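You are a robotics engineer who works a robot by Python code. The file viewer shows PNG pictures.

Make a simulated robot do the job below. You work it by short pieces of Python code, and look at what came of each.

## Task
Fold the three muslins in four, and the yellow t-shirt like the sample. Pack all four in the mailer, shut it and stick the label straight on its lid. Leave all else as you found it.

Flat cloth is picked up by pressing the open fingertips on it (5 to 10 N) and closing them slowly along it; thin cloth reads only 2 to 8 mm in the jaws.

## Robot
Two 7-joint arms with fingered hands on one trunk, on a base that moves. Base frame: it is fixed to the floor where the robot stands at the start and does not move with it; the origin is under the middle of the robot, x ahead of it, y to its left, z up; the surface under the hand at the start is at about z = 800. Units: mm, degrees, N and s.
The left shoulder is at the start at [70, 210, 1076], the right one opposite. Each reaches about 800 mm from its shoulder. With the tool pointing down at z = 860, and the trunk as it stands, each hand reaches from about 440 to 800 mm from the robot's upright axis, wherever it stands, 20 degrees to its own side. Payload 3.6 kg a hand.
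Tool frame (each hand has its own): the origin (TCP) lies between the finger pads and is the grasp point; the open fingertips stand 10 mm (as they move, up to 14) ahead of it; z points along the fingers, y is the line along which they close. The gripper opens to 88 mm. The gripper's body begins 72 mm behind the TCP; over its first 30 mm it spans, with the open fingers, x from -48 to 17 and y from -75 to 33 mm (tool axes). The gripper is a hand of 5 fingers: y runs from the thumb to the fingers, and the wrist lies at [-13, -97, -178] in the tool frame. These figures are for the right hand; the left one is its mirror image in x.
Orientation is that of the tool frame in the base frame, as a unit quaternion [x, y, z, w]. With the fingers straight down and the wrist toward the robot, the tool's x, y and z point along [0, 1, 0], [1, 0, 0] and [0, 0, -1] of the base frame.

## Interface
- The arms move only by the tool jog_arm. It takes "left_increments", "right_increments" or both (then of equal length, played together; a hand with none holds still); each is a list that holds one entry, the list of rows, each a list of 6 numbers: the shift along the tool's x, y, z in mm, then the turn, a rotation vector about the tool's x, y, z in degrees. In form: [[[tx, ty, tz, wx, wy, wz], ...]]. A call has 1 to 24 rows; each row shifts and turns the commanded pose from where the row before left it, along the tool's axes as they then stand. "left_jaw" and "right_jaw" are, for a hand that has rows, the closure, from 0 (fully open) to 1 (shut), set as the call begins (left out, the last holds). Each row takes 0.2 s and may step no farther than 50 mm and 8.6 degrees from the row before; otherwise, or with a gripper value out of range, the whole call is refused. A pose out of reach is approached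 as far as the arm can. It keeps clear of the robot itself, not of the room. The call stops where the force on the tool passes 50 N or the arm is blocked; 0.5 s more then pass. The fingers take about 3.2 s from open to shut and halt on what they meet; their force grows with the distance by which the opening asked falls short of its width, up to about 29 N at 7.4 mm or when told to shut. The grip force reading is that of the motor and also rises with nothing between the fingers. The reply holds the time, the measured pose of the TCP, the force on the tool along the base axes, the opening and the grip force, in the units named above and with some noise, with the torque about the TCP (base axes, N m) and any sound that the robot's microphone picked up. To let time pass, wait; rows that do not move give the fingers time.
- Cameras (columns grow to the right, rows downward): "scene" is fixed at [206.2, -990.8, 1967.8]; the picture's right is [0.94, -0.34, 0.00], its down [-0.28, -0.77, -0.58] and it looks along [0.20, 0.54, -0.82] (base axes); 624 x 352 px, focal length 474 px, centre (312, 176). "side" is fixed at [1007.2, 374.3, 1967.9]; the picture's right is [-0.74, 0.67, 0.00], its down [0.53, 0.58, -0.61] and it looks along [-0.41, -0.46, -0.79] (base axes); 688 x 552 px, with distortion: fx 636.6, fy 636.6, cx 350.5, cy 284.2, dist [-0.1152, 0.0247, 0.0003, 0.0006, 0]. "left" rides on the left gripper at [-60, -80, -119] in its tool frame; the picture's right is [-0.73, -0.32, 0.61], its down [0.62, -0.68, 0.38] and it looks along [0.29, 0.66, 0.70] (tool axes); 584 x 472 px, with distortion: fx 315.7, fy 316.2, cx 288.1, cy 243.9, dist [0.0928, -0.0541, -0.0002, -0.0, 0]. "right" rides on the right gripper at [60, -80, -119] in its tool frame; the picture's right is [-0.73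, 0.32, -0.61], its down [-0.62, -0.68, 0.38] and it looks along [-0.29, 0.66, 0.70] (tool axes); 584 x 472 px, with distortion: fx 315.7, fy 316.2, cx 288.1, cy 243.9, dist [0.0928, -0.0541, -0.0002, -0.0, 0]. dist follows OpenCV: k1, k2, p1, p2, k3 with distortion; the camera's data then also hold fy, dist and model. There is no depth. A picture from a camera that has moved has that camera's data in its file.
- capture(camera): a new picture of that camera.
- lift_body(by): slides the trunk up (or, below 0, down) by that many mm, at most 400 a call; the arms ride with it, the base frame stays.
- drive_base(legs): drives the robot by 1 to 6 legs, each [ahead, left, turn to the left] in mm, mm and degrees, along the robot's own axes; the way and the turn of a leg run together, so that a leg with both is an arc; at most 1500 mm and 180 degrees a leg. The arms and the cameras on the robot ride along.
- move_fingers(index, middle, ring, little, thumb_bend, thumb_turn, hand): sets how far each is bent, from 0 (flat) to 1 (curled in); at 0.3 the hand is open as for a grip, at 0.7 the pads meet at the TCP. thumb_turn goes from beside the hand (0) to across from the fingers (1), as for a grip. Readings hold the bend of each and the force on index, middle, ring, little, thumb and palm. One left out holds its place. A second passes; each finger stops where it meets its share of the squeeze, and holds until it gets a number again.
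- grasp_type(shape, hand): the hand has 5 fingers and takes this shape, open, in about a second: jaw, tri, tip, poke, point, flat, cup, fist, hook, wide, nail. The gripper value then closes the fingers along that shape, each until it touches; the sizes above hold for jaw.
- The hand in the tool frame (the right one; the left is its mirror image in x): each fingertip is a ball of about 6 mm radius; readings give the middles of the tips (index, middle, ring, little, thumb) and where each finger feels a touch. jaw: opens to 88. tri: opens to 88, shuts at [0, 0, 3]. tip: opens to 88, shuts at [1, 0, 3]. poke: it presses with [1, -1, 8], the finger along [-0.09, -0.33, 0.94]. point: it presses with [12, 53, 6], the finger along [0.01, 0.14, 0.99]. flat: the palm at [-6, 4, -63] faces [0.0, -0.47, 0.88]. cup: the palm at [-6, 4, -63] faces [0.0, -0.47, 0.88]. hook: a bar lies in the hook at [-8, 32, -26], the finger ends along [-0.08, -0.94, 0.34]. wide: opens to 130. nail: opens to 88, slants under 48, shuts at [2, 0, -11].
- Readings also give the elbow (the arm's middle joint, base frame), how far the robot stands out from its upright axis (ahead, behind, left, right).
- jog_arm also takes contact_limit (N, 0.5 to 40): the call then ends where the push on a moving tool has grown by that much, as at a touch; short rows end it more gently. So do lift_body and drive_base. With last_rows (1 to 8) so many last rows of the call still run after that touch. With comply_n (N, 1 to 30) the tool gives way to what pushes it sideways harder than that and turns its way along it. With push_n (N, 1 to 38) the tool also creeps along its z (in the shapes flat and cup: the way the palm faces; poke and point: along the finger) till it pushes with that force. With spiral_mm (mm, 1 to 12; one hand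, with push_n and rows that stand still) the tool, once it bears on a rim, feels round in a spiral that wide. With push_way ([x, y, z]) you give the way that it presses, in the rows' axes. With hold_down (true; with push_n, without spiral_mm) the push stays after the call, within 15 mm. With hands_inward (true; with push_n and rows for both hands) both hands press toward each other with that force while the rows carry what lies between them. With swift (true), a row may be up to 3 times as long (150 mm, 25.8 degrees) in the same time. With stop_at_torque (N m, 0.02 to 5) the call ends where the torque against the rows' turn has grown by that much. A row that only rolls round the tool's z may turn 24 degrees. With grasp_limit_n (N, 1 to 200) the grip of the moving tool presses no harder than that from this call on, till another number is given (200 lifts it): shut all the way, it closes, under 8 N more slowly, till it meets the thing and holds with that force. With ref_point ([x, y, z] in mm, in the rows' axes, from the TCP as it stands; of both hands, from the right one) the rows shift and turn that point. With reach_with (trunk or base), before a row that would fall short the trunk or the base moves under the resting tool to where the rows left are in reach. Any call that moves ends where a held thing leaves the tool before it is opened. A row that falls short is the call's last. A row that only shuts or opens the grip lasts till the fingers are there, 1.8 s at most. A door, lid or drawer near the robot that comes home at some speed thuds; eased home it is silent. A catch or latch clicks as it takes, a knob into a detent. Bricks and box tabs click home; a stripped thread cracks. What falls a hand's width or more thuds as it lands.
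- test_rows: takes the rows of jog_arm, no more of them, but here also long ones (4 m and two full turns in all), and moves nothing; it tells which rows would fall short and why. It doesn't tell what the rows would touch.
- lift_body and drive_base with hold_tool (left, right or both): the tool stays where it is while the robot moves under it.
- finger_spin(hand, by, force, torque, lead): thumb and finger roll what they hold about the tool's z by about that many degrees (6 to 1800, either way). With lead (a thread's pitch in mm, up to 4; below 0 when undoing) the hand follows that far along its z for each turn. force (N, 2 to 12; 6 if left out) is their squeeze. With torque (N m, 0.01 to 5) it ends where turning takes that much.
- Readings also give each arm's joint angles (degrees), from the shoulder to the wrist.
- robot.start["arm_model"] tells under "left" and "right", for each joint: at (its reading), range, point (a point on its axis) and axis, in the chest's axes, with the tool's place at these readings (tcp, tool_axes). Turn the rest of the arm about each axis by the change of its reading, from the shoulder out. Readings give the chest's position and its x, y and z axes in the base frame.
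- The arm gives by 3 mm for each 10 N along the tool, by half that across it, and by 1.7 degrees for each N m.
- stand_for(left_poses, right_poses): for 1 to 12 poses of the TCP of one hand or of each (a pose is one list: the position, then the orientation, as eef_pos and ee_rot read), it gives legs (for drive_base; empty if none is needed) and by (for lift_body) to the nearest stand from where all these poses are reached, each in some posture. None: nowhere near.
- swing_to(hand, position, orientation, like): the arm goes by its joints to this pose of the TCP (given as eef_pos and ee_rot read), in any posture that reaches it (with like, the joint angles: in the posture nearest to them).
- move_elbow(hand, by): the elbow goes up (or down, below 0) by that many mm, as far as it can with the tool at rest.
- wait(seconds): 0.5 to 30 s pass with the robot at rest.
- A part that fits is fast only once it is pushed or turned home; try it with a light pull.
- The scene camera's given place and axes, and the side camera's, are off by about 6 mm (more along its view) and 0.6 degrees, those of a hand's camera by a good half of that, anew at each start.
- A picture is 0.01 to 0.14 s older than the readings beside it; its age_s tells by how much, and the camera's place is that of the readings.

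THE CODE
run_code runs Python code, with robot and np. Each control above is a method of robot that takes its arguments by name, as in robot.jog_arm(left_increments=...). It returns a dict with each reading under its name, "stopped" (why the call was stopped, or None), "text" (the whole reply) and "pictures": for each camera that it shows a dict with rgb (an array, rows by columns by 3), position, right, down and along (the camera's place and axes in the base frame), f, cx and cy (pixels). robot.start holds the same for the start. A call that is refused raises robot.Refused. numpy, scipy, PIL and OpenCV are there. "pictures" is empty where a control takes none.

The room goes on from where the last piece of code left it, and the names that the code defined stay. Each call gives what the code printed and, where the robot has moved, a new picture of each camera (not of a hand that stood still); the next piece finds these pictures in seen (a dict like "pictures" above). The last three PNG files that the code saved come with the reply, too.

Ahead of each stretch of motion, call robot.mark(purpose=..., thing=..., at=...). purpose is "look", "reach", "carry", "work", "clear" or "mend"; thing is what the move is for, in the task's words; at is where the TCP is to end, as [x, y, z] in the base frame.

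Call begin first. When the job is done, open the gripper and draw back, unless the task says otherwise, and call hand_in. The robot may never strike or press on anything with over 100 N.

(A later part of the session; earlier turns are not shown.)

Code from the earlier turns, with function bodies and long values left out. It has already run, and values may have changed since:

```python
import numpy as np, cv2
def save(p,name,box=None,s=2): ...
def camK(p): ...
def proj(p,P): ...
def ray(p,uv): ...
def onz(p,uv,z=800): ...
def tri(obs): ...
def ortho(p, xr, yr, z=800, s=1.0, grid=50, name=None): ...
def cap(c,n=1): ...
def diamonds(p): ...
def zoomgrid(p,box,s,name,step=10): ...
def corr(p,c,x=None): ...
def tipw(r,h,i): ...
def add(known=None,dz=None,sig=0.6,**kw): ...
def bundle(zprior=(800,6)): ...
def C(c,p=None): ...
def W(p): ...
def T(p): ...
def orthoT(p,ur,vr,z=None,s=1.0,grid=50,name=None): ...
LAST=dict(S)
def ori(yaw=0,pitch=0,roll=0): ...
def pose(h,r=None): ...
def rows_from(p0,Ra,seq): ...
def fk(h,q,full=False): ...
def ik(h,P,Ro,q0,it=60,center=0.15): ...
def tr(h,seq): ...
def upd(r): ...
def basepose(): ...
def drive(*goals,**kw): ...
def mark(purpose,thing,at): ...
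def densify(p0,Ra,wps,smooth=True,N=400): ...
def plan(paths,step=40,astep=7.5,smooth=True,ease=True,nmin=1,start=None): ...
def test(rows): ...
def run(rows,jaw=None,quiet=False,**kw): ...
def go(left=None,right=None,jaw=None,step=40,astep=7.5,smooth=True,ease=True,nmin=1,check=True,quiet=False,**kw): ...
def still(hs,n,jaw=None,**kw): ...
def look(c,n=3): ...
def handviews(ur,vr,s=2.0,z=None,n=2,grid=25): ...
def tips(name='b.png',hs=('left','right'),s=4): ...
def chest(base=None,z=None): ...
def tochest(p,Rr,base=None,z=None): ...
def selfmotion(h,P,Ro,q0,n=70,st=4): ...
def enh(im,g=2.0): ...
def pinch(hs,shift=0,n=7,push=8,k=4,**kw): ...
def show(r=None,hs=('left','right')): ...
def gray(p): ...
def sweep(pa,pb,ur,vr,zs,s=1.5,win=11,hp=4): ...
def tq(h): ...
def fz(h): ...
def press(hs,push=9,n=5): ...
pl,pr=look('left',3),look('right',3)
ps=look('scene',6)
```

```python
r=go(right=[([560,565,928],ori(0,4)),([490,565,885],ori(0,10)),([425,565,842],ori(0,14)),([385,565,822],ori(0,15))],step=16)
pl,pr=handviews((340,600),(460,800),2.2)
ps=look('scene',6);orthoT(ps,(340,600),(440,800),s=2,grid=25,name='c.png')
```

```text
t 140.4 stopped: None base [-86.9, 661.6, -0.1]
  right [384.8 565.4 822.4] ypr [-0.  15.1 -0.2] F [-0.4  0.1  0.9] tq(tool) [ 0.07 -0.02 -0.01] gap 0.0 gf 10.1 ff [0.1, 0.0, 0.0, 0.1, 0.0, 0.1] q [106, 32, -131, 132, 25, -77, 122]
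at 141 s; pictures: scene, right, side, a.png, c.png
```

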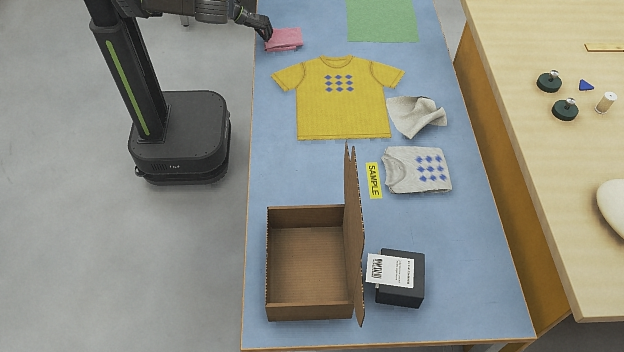

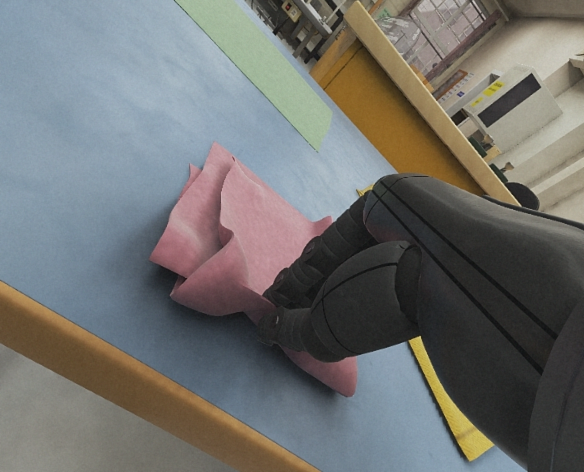

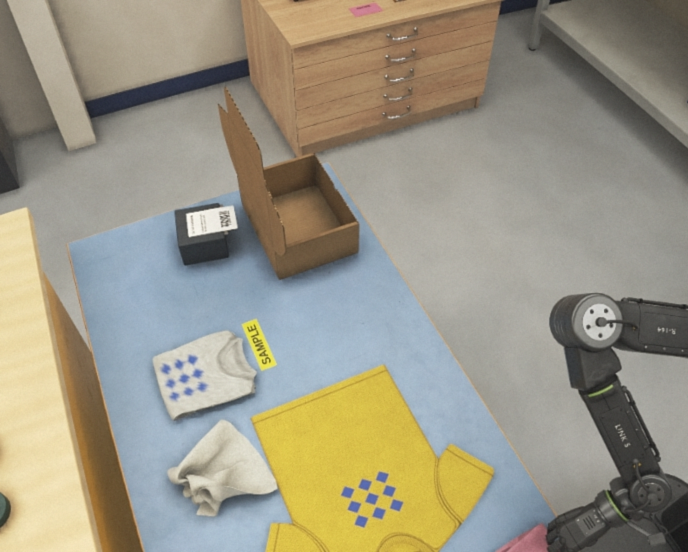

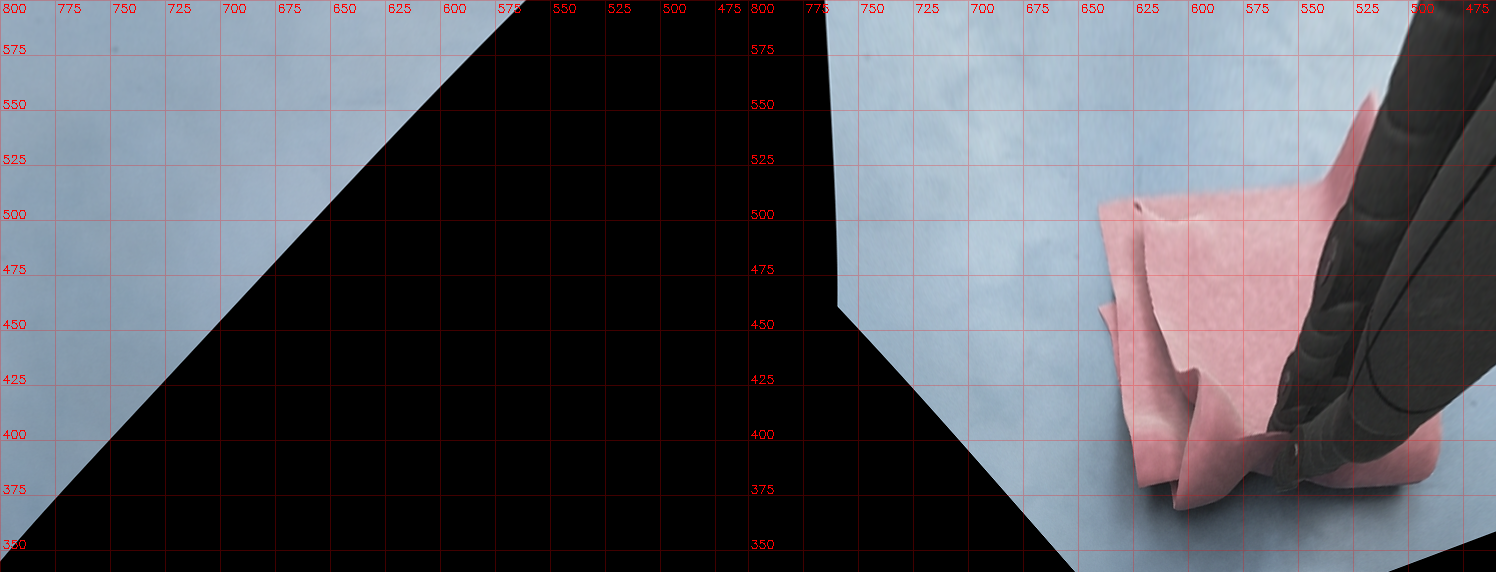

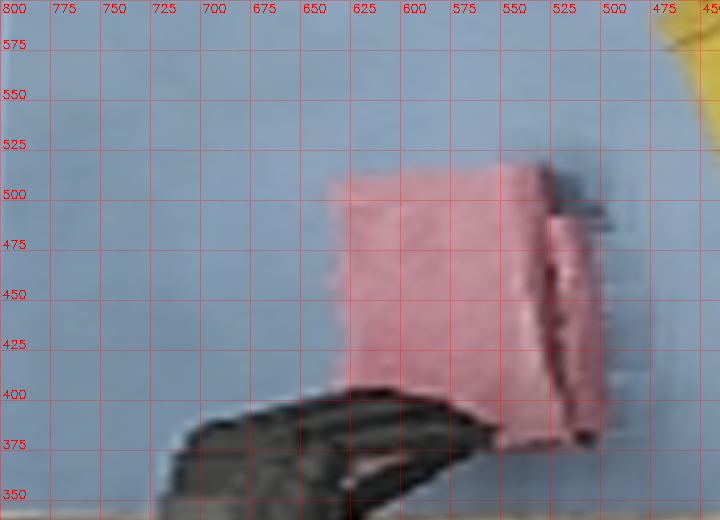

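```python
mark('clear','pink muslin',[385,520,930])
rows=plan({'right':[([371,565,823],ori(0,13))]},nmin=5,ease=False)
r=run(rows,jaw=0.55,quiet=True)
r=go(right=[([372,560,865],ori(0,8)),([400,500,930],ori(0,0))])
pr=look('right',6);orthoT(pr,(340,560),(460,700),s=3,grid=25,name='a.png')
save(enh(pr['rgb'],1.4),'b.png',(0,100,320,420),4)
ps=look('scene',8);orthoT(ps,(340,600),(440,800),s=2,grid=25,name='c.png')
```

```text
t 143.8 stopped: None base [-86.9, 661.6, -0.1]
  right [400.5 499.2 930.3] ypr [ 0.1 -0.   0.2] F [-0.9  0.3 -0.4] tq(tool) [-0.16 -0.04  0.05] gap 38.8 gf 0.0 ff [0.0, 0.1, 0.0, 0.0, 0.0, 0.1] q [126, 49, -124, 127, 66, -63, 84]
at 144 s; pictures: scene, right, side, a.png, b.png, c.png
```

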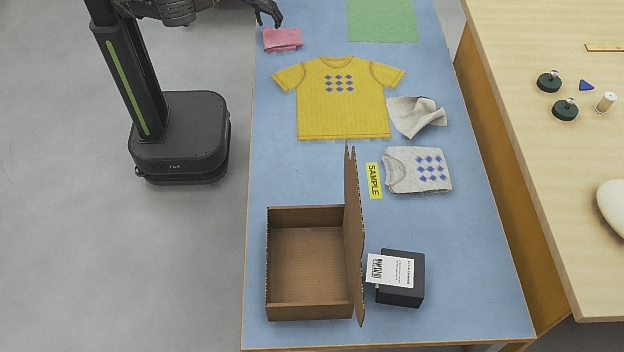

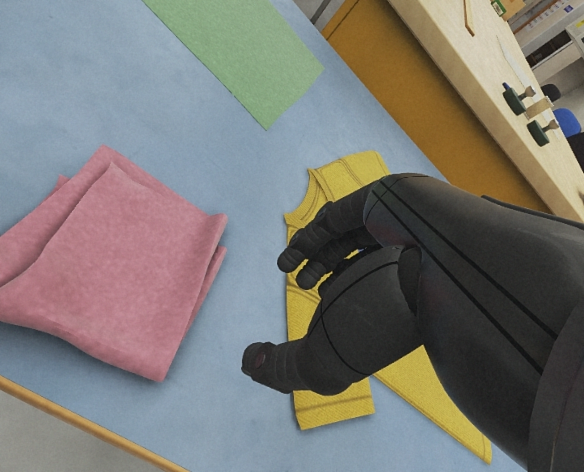

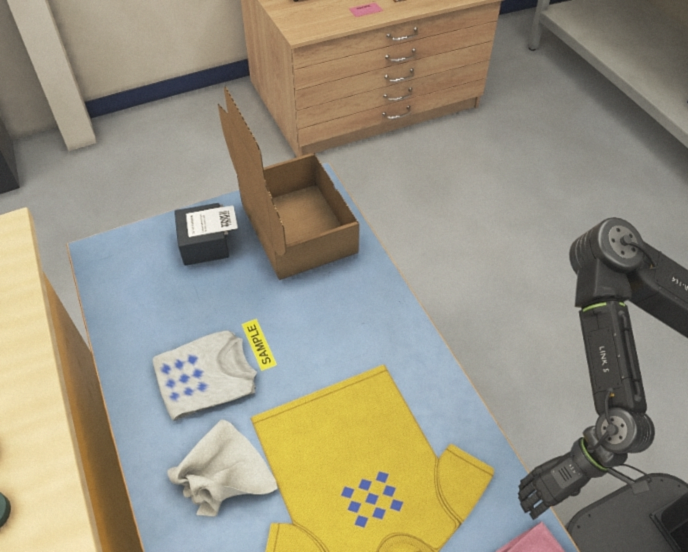

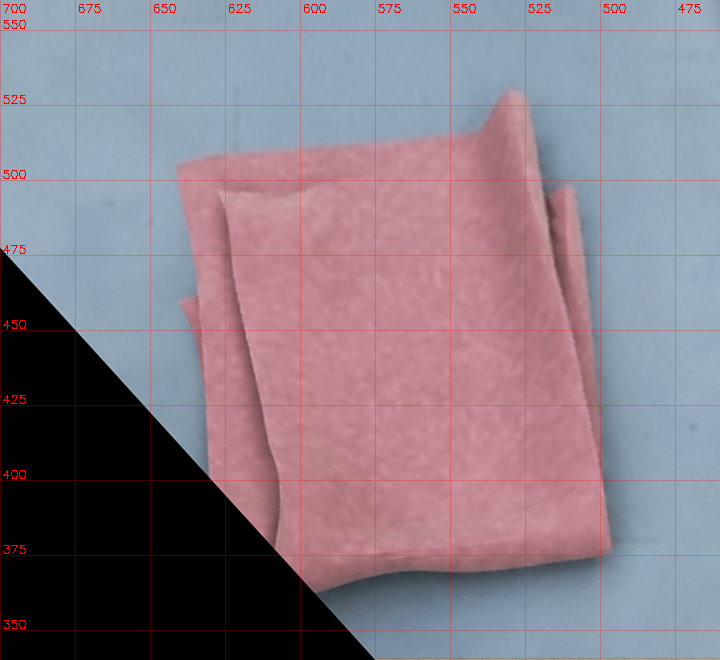

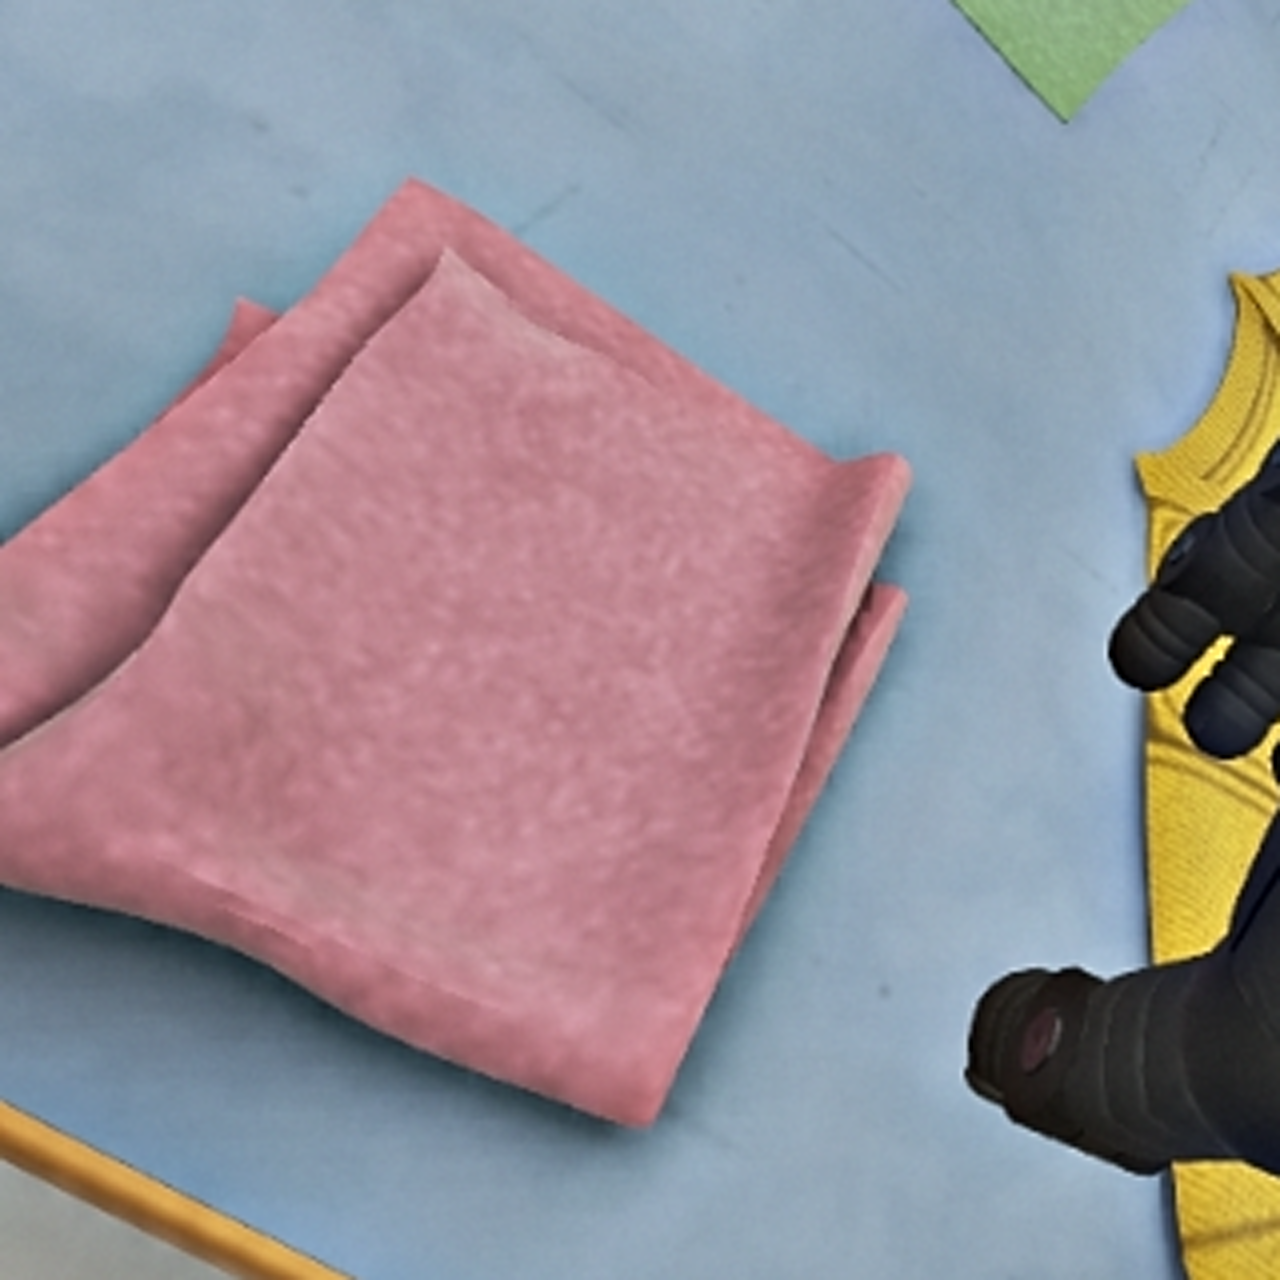

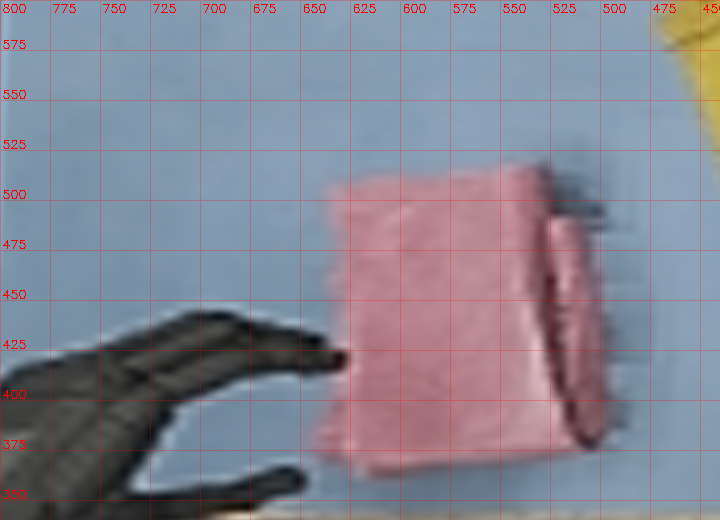

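```python
mark('reach','green muslin',[820,672,860])
r=drive((95,660,0))
pl,pr=handviews((640,1000),(500,840),2.0,n=4)
ps=look('scene',8);orthoT(ps,(640,1000),(480,840),s=2,grid=25,name='c.png')
```

```text
t 146.1 stopped: None base [96.8, 661.1, -0.1]
  left [620.6 848.  950.2] ypr [-0.   0.1 -0.1] F [-0.3 -0.3  0.6] tq(tool) [-0.    0.05 -0.01] gap 38.5 gf 0.0 ff [0.0, 0.1, 0.0, 0.1, 0.0, 0.0] q [127, 50, -124, 118, 72, -60, 73]
  right [581.5 497.3 929.9] ypr [-0.  -0.   0.2] F [-0.8  0.4 -0.4] tq(tool) [-0.11 -0.07  0.04] gap 38.8 gf 0.0 ff [0.1, 0.0, 0.0, 0.0, 0.0, 0.0] q [125, 49, -124, 127, 66, -63, 84]
at 146 s; pictures: scene, right, left, side, a.png, c.png
```

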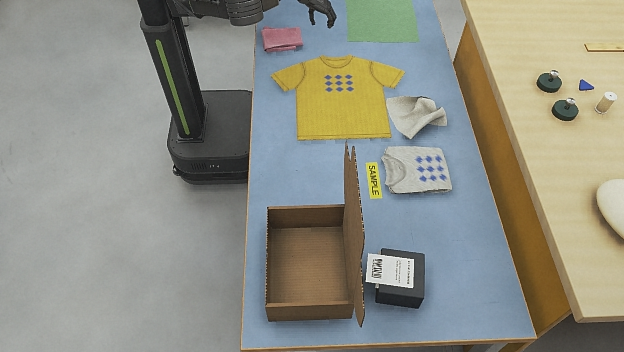

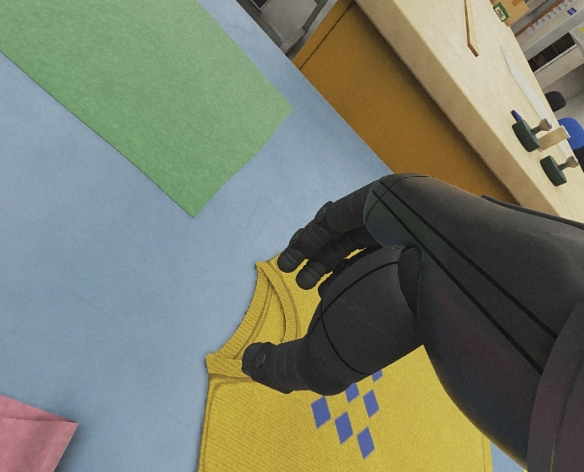

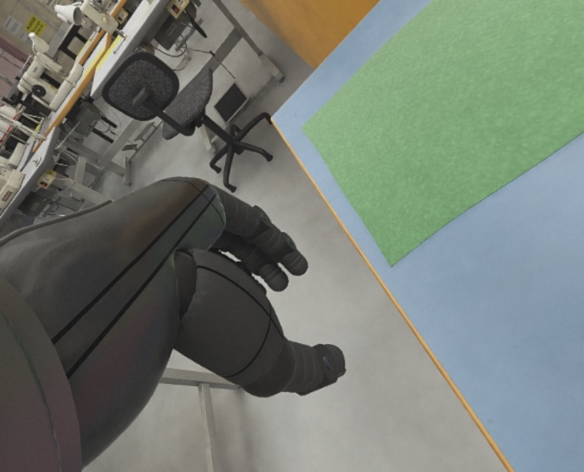

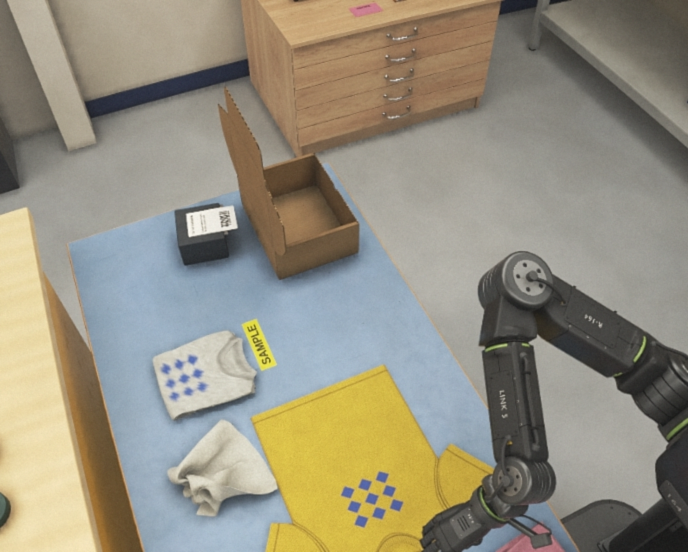

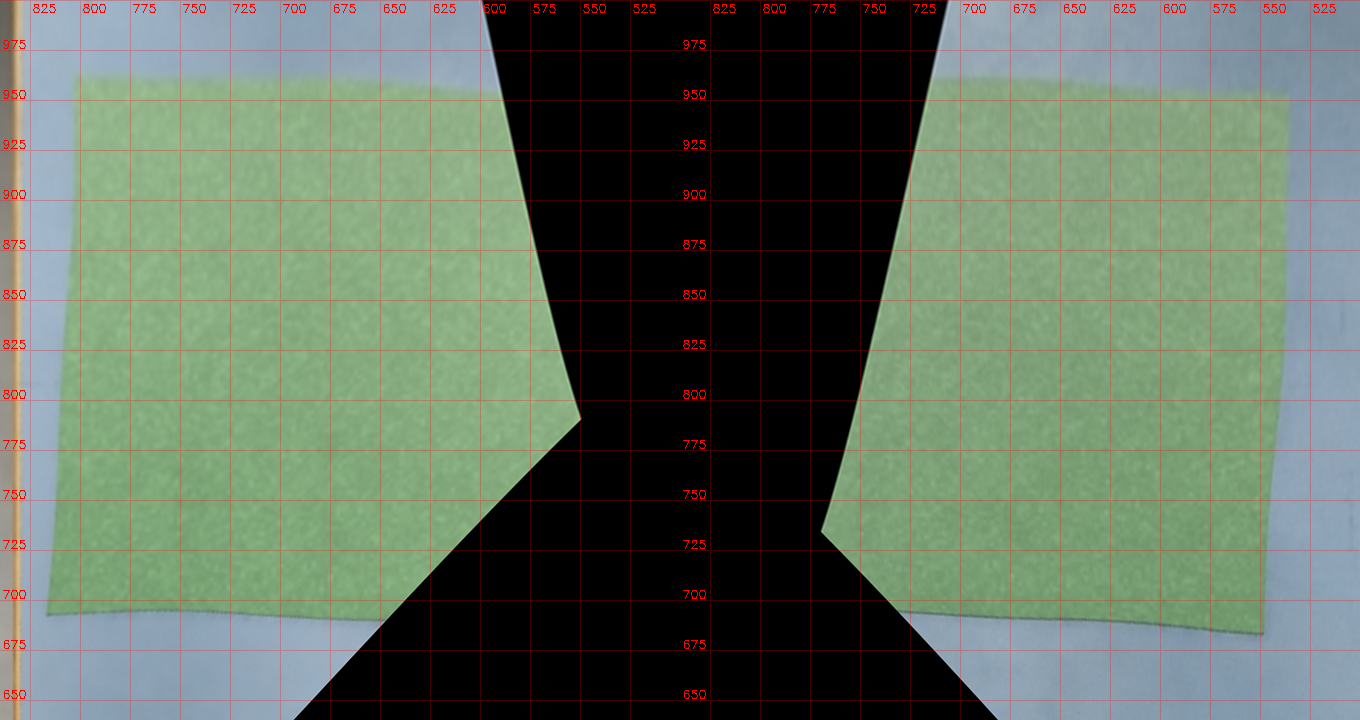

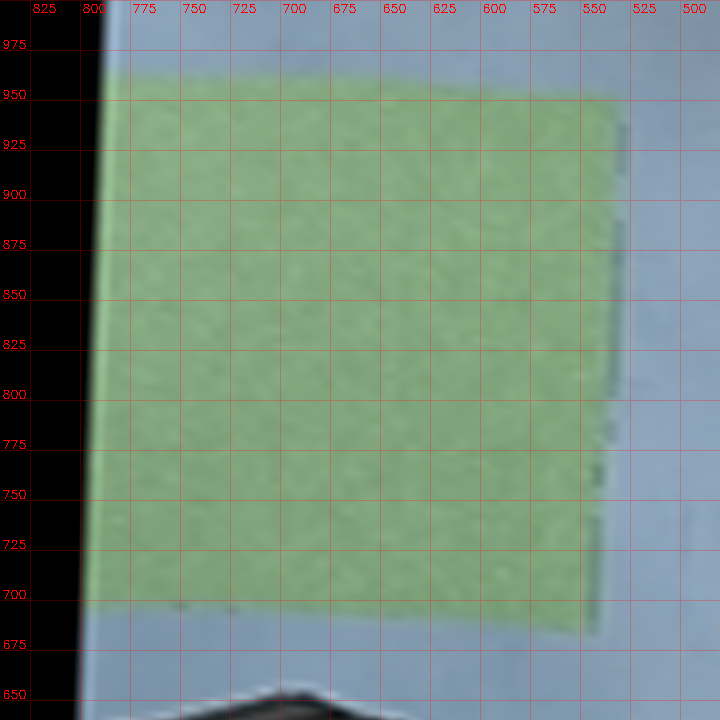

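```python
mark('reach','green muslin',[825,674,811])
r=go(left=[([812,780,865],ori(-2,0.2)),([829,777,816],ori(-2.5,0.2))],right=[([800,566,862],ori(-2,0.4)),([821.5,570,817],ori(-2.5,0.4))],jaw=0.55,quiet=True)
a=press(['left','right'],11)
```

```text
t 149.7 stopped: None base [96.8, 661.1, -0.1]
  left [829.6 777.1 810.1] ypr [-2.5  0.5 -0.1] F [ 0.2 -0.6 11. ] tq(tool) [-0.07  0.09 -0.08] gap 39.5 gf 0.1 ff [0.1, 0.0, 0.0, 0.0, 0.0, 0.1] q [90, 11, -116, 43, 86, -41, 40]
  right [821.8 570.7 810.7] ypr [-2.6  0.4 -0. ] F [-0.1 -0.  12. ] tq(tool) [ 0.06 -0.11  0.05] gap 39.5 gf 0.1 ff [0.0, 0.0, 0.0, 0.0, 0.0, 0.0] q [91, 8, -117, 45, 80, -45, 53]
left push 10.9 arm toward fingers 9.0 half span 25.8
right push 11.3 arm toward fingers -13.8 half span 25.8
at 150 s; pictures: scene, right, left, side
```

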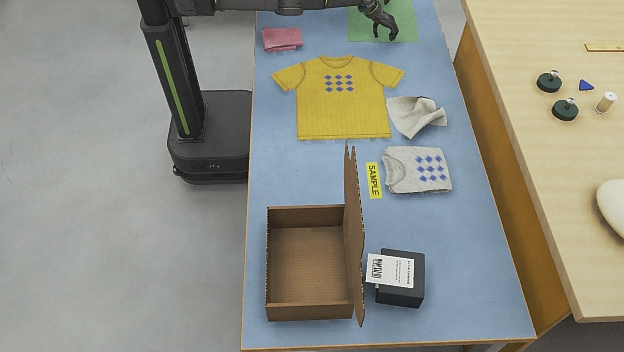

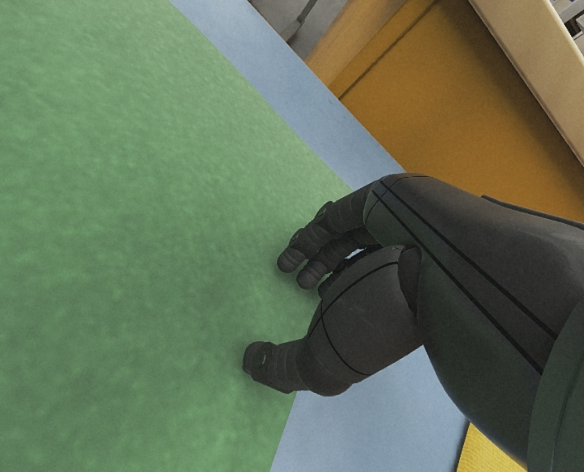

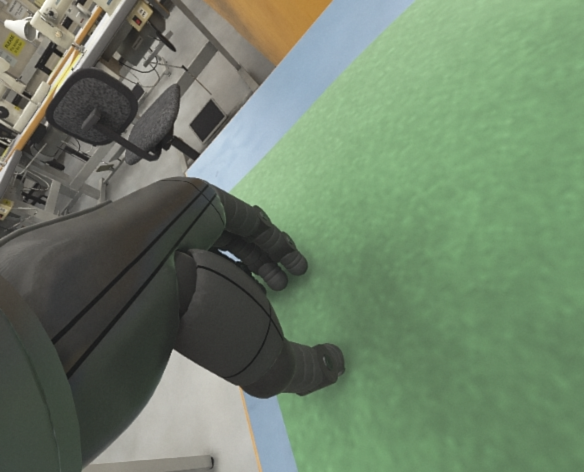

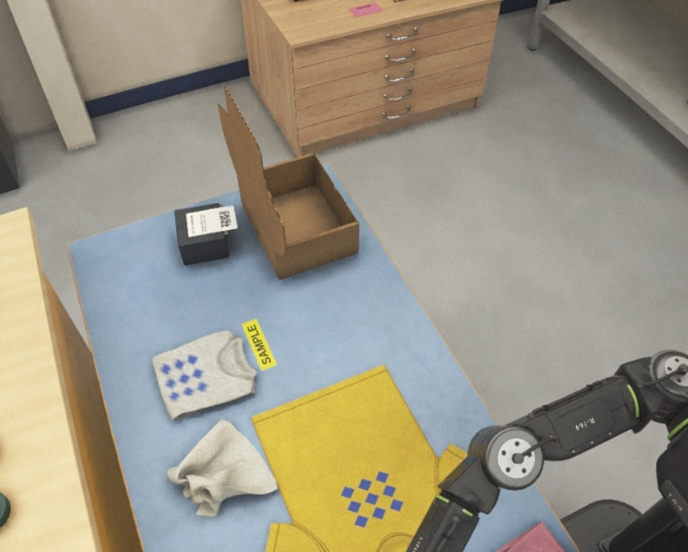

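```python
def pinch(hs,shift=0,n=7,push=8,k=4,arm=None,limit=10,**kw):
    rows={}
    for h in hs:
        rs=[[0,(shift[h] if isinstance(shift,dict) else shift)/k if i<k else 0,0,0,0,0] for i in range(n)]
        if arm is not None: rs[0][3]=float(np.clip(-0.018*arm[h],-0.5,0.5))
        rows[h]=rs
    return run(rows,jaw=1,push_n=push,grasp_limit_n=limit,**kw)
r=pinch(['left','right'],0,n=10,push=11,arm=a)
print(LAST['left_fingertips'],LAST['right_fingertips'])
pl,pr=handviews((740,1000),(500,840),2.0)
ps=look('scene',8);orthoT(ps,(640,1000),(480,840),s=2,grid=25,name='c.png')
```

```text
t 152.5 stopped: None base [96.8, 661.1, -0.1]
  left [829.4 776.3 808.8] ypr [-2.6  0.4 -0. ] F [-0.7 -0.3  8.9] tq(tool) [-0.01  0.    0.  ] gap 6.3 gf 10.2 ff [0.0, 0.0, 0.0, 0.1, 0.0, 0.0] q [90, 11, -116, 44, 85, -41, 41]
  right [821.7 571.  810.2] ypr [-2.6  0.2  0.1] F [-0.1  0.7  9.5] tq(tool) [ 0.03 -0.1   0.01] gap 1.0 gf 9.9 ff [0.0, 0.0, 0.1, 0.1, 0.1, 0.1] q [91, 8, -117, 45, 80, -45, 52]
[[-4.7, 8.1, 2.2], [8.9, 0.0, 2.1], [23.1, 1.9, -0.3], [35.4, 3.2, -10.5], [-2.1, -6.8, 1.1]] [[5.0, -0.8, 1.7], [-8.2, -1.5, 2.2], [-22.3, -2.2, 0.6], [-36.2, 0.0, -10.1], [1.8, -13.2, 1.2]]
at 153 s; pictures: scene, right, left, side, a.png, c.png
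```

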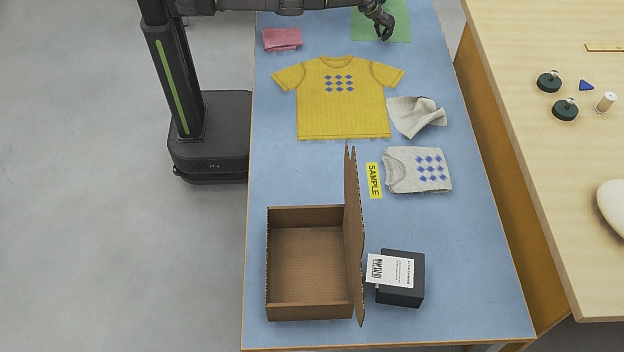

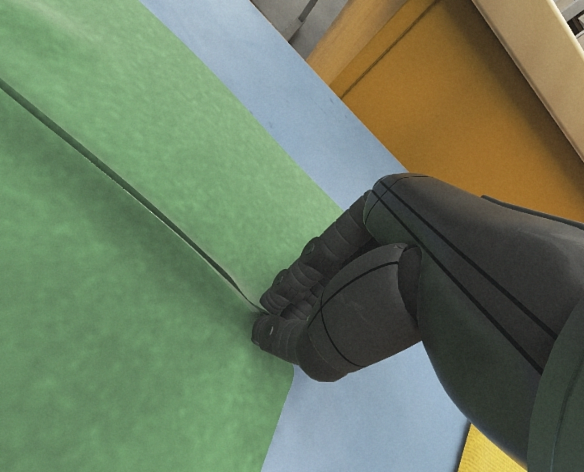

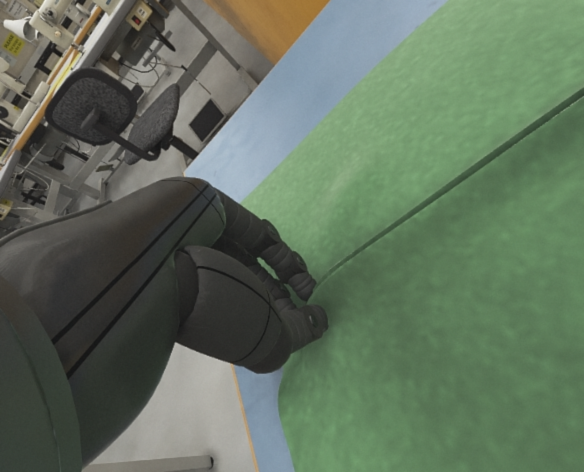

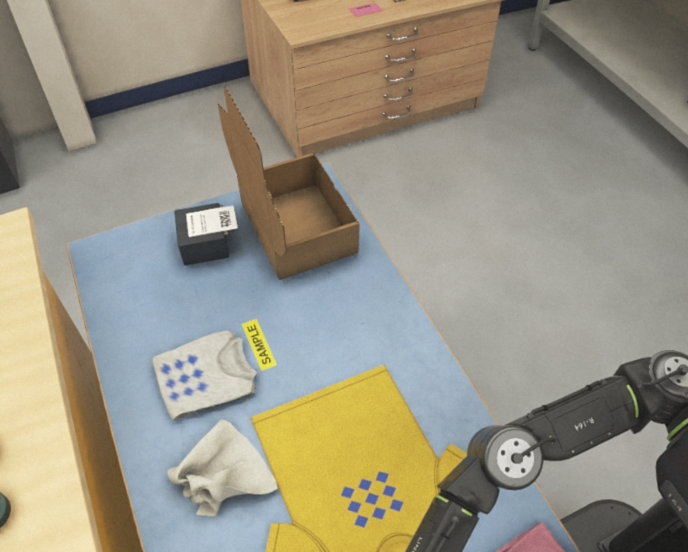

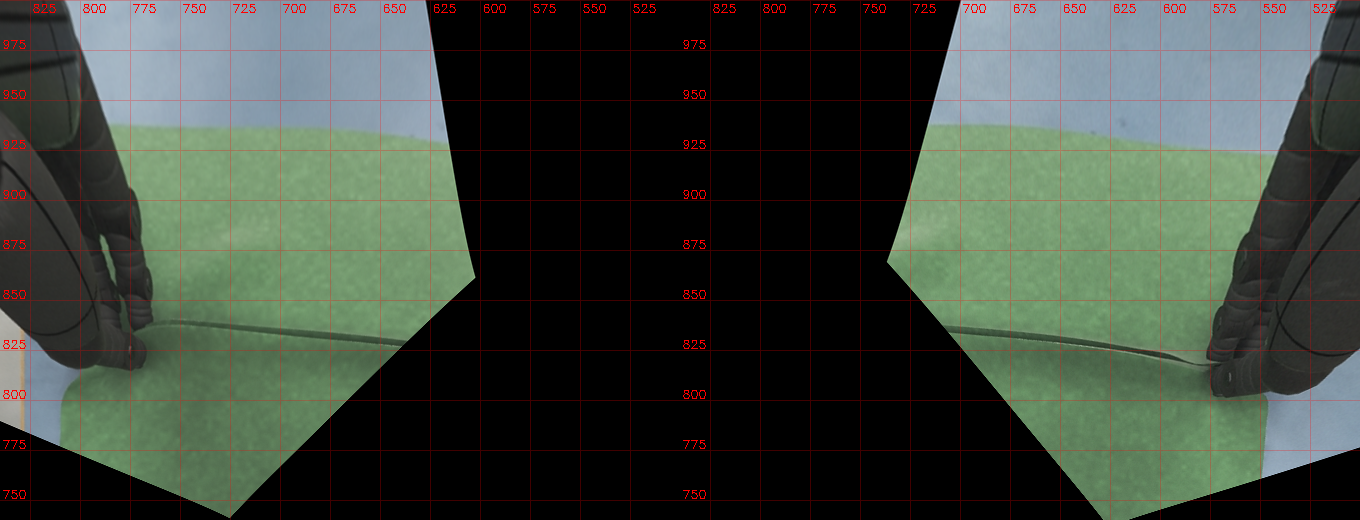

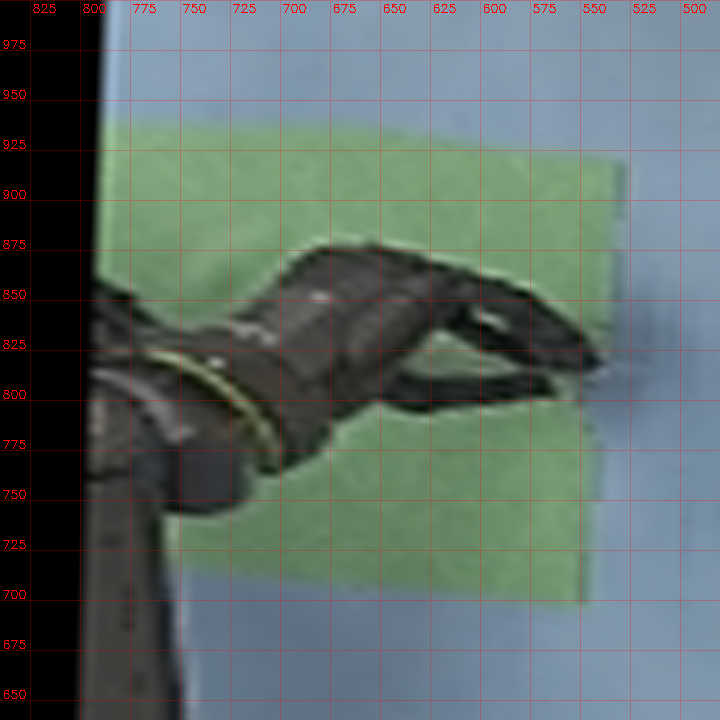

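```python
mark('work','green muslin',[790,674,925])
r=go(left=[([826,777,865],ori(-2,0)),([790,778,925],ori(0,0))],right=[([822,571,865],ori(-2,0)),([795,571,925],ori(0,0))],step=18)
ps=look('scene',6);save(ps,'c.png',(325,0,425,55),11)
```

```text
t 154.9 stopped: None base [96.8, 661.1, -0.1]
  left [790.3 779.  920.3] ypr [ 0.1 -0.1  0.1] F [ 0.2 -1.2  0.1] tq(tool) [ 0.04  0.1  -0.02] gap 0.0 gf 10.1 ff [0.0, 0.1, 0.0, 0.0, 0.0, 0.0] q [107, 21, -117, 67, 83, -52, 53]
  right [796.2 570.2 920.2] ypr [0.1 0.2 0. ] F [-1.4  0.6 -0.6] tq(tool) [-0.21 -0.02  0.06] gap 0.0 gf 10.0 ff [0.1, 0.0, 0.0, 0.0, 0.1, 0.0] q [105, 17, -114, 63, 82, -54, 53]
at 156 s; pictures: scene, right, left, side, c.png
```

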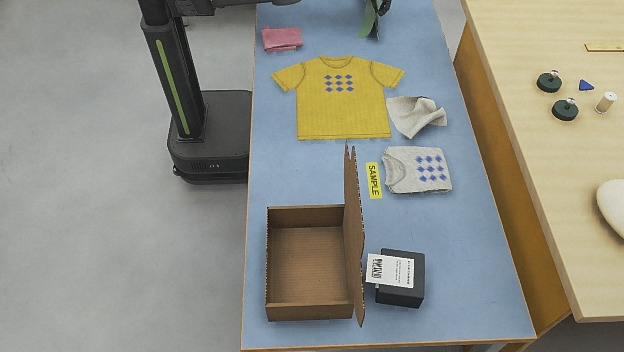

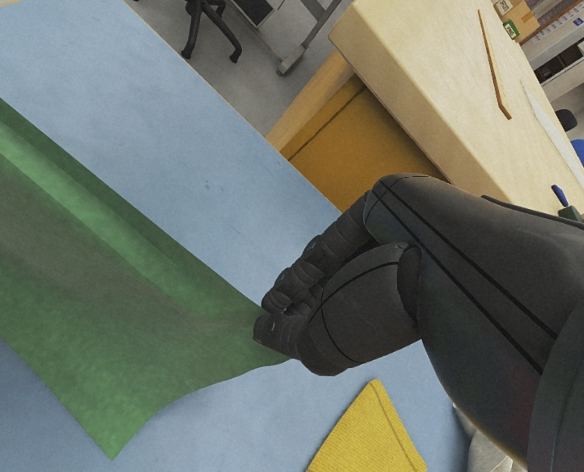

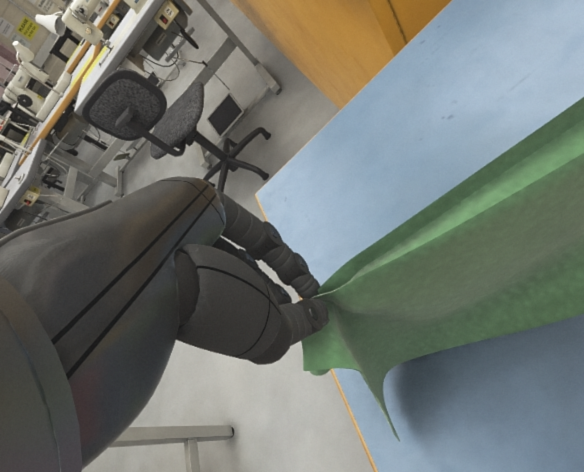

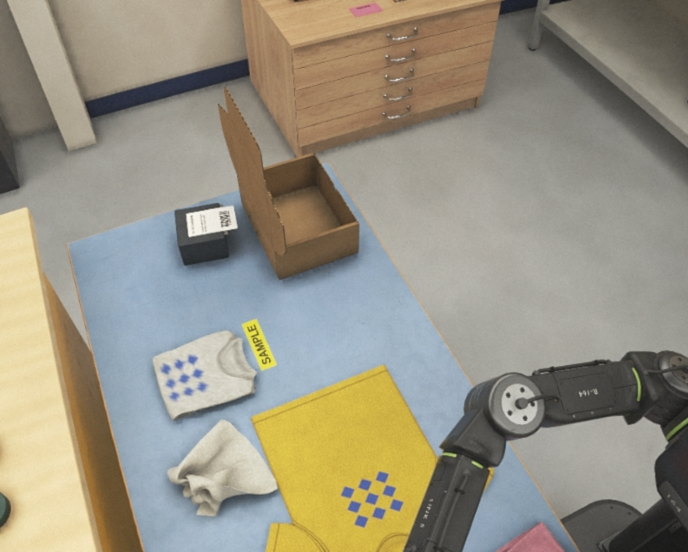

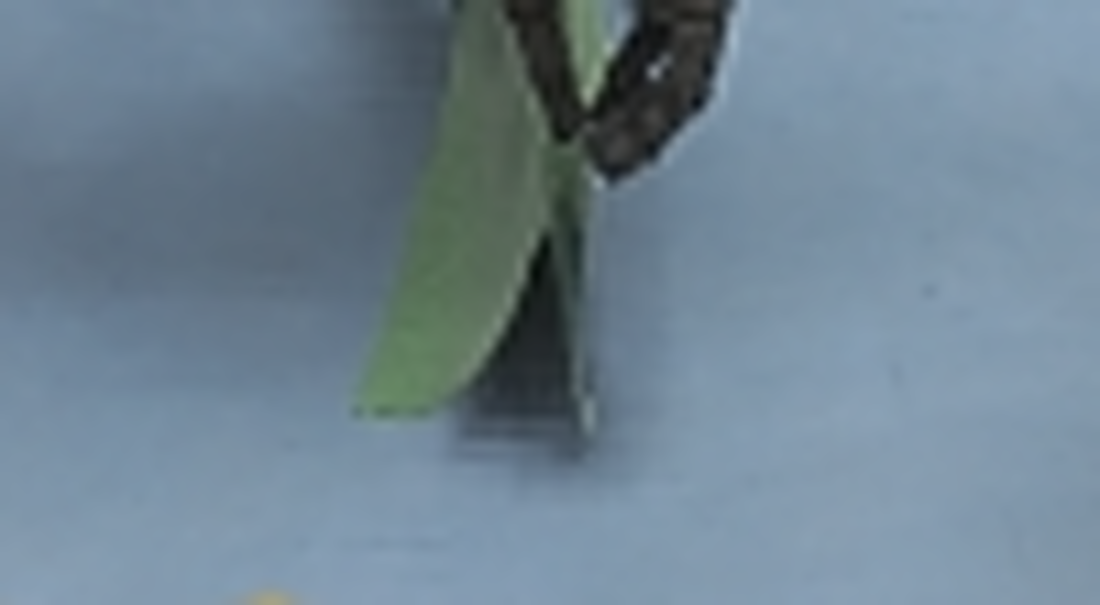

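```python
r=go(left=[([815,778,952],ori(0,0))],right=[([821,571,952],ori(0,0))],step=14,quiet=True)
r=drive((-30,660,0))
ps=look('scene',6);save(ps,'c.png',(290,0,390,55),11)
```

```text
t 163.4 stopped: None base [-31.8, 660.5, 0.2]
  left [686.7 779.5 951.7] ypr [0.2 0.2 0. ] F [ 0.2 -1.  -0.4] tq(tool) [ 0.01  0.12 -0.06] gap 0.0 gf 9.6 ff [0.0, 0.0, 0.0, 0.0, 0.0, 0.1] q [106, 17, -113, 56, 88, -55, 44]
  right [693.3 572.7 951.9] ypr [ 0.4 -0.2  0.1] F [-1.4  0.3 -0.7] tq(tool) [-0.2  -0.04  0.03] gap 0.0 gf 10.1 ff [0.0, 0.0, 0.0, 0.1, 0.0, 0.0] q [104, 12, -110, 49, 87, -57, 42]
at 164 s; pictures: scene, right, left, side, c.png
```

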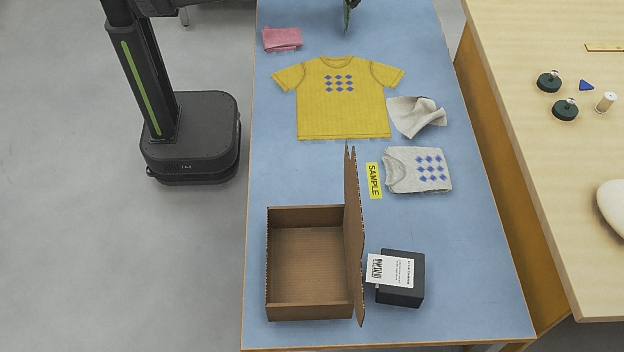

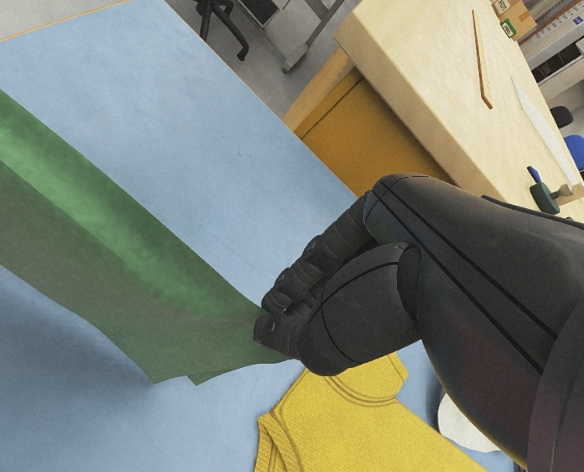

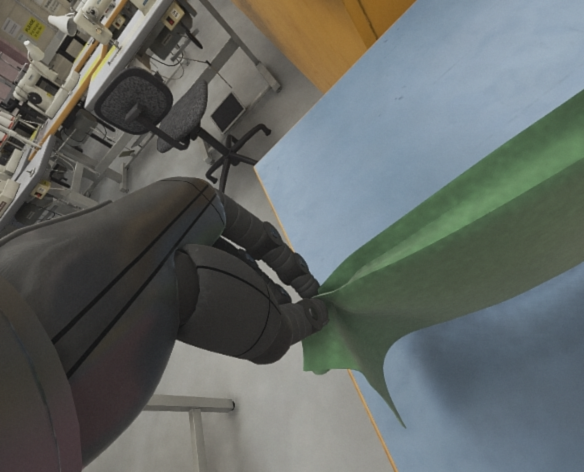

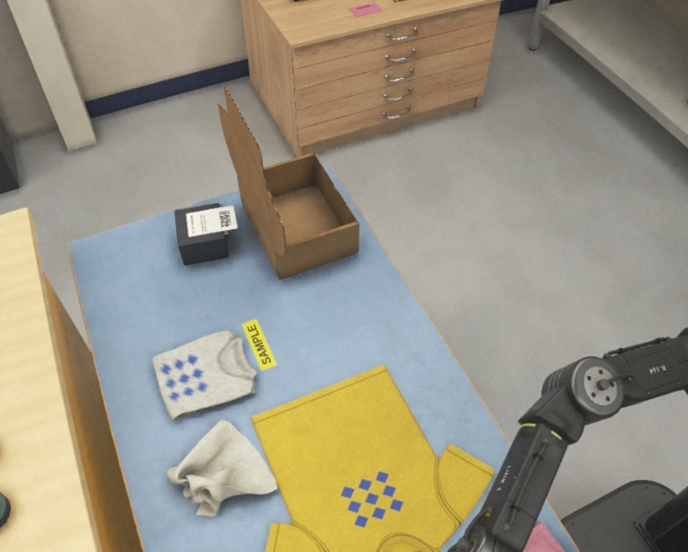

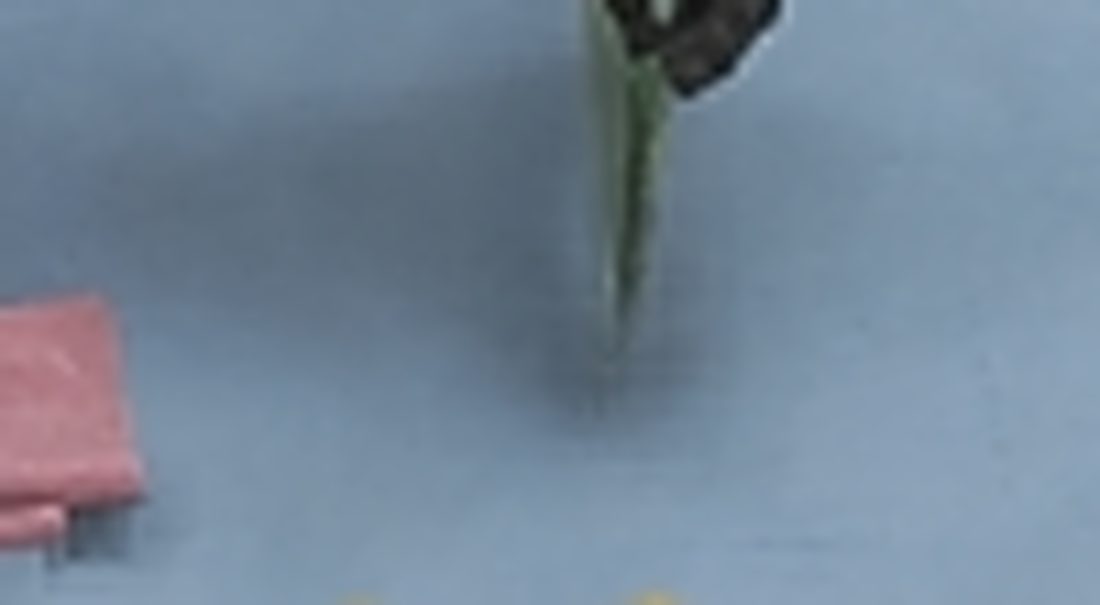

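```python
pts=[(690,935,0),(660,912,3),(620,882,9),(580,850,15),(552,824,20)]
r=go(left=[([u-3,776,z],ori(0,p)) for u,z,p in pts],right=[([u+3,570,z],ori(0,p)) for u,z,p in pts],step=14)
pl,pr=handviews((500,740),(500,840),2.2)
ps=look('scene',6);orthoT(ps,(480,740),(480,840),s=2,grid=25,name='c.png')
```

```text
t 168.6 stopped: None base [-31.8, 660.5, 0.2]
  left [548.3 775.5 824.2] ypr [ 0.3 20.1 -0.2] F [ 0.3 -1.2  1.7] tq(tool) [ 0.16  0.18 -0.08] gap 0.0 gf 9.7 ff [0.0, 0.1, 0.0, 0.0, 0.0, 0.0] q [100, 34, -125, 112, 21, -63, 110]
  right [553.9 570.4 824.3] ypr [-0.1 19.8 -0. ] F [-0.7  1.   1.1] tq(tool) [ 0.08 -0.11  0.09] gap 0.0 gf 9.6 ff [0.1, 0.0, 0.1, 0.1, 0.0, 0.1] q [99, 30, -123, 109, 24, -65, 110]
at 169 s; pictures: scene, right, left, side, a.png, c.png
```

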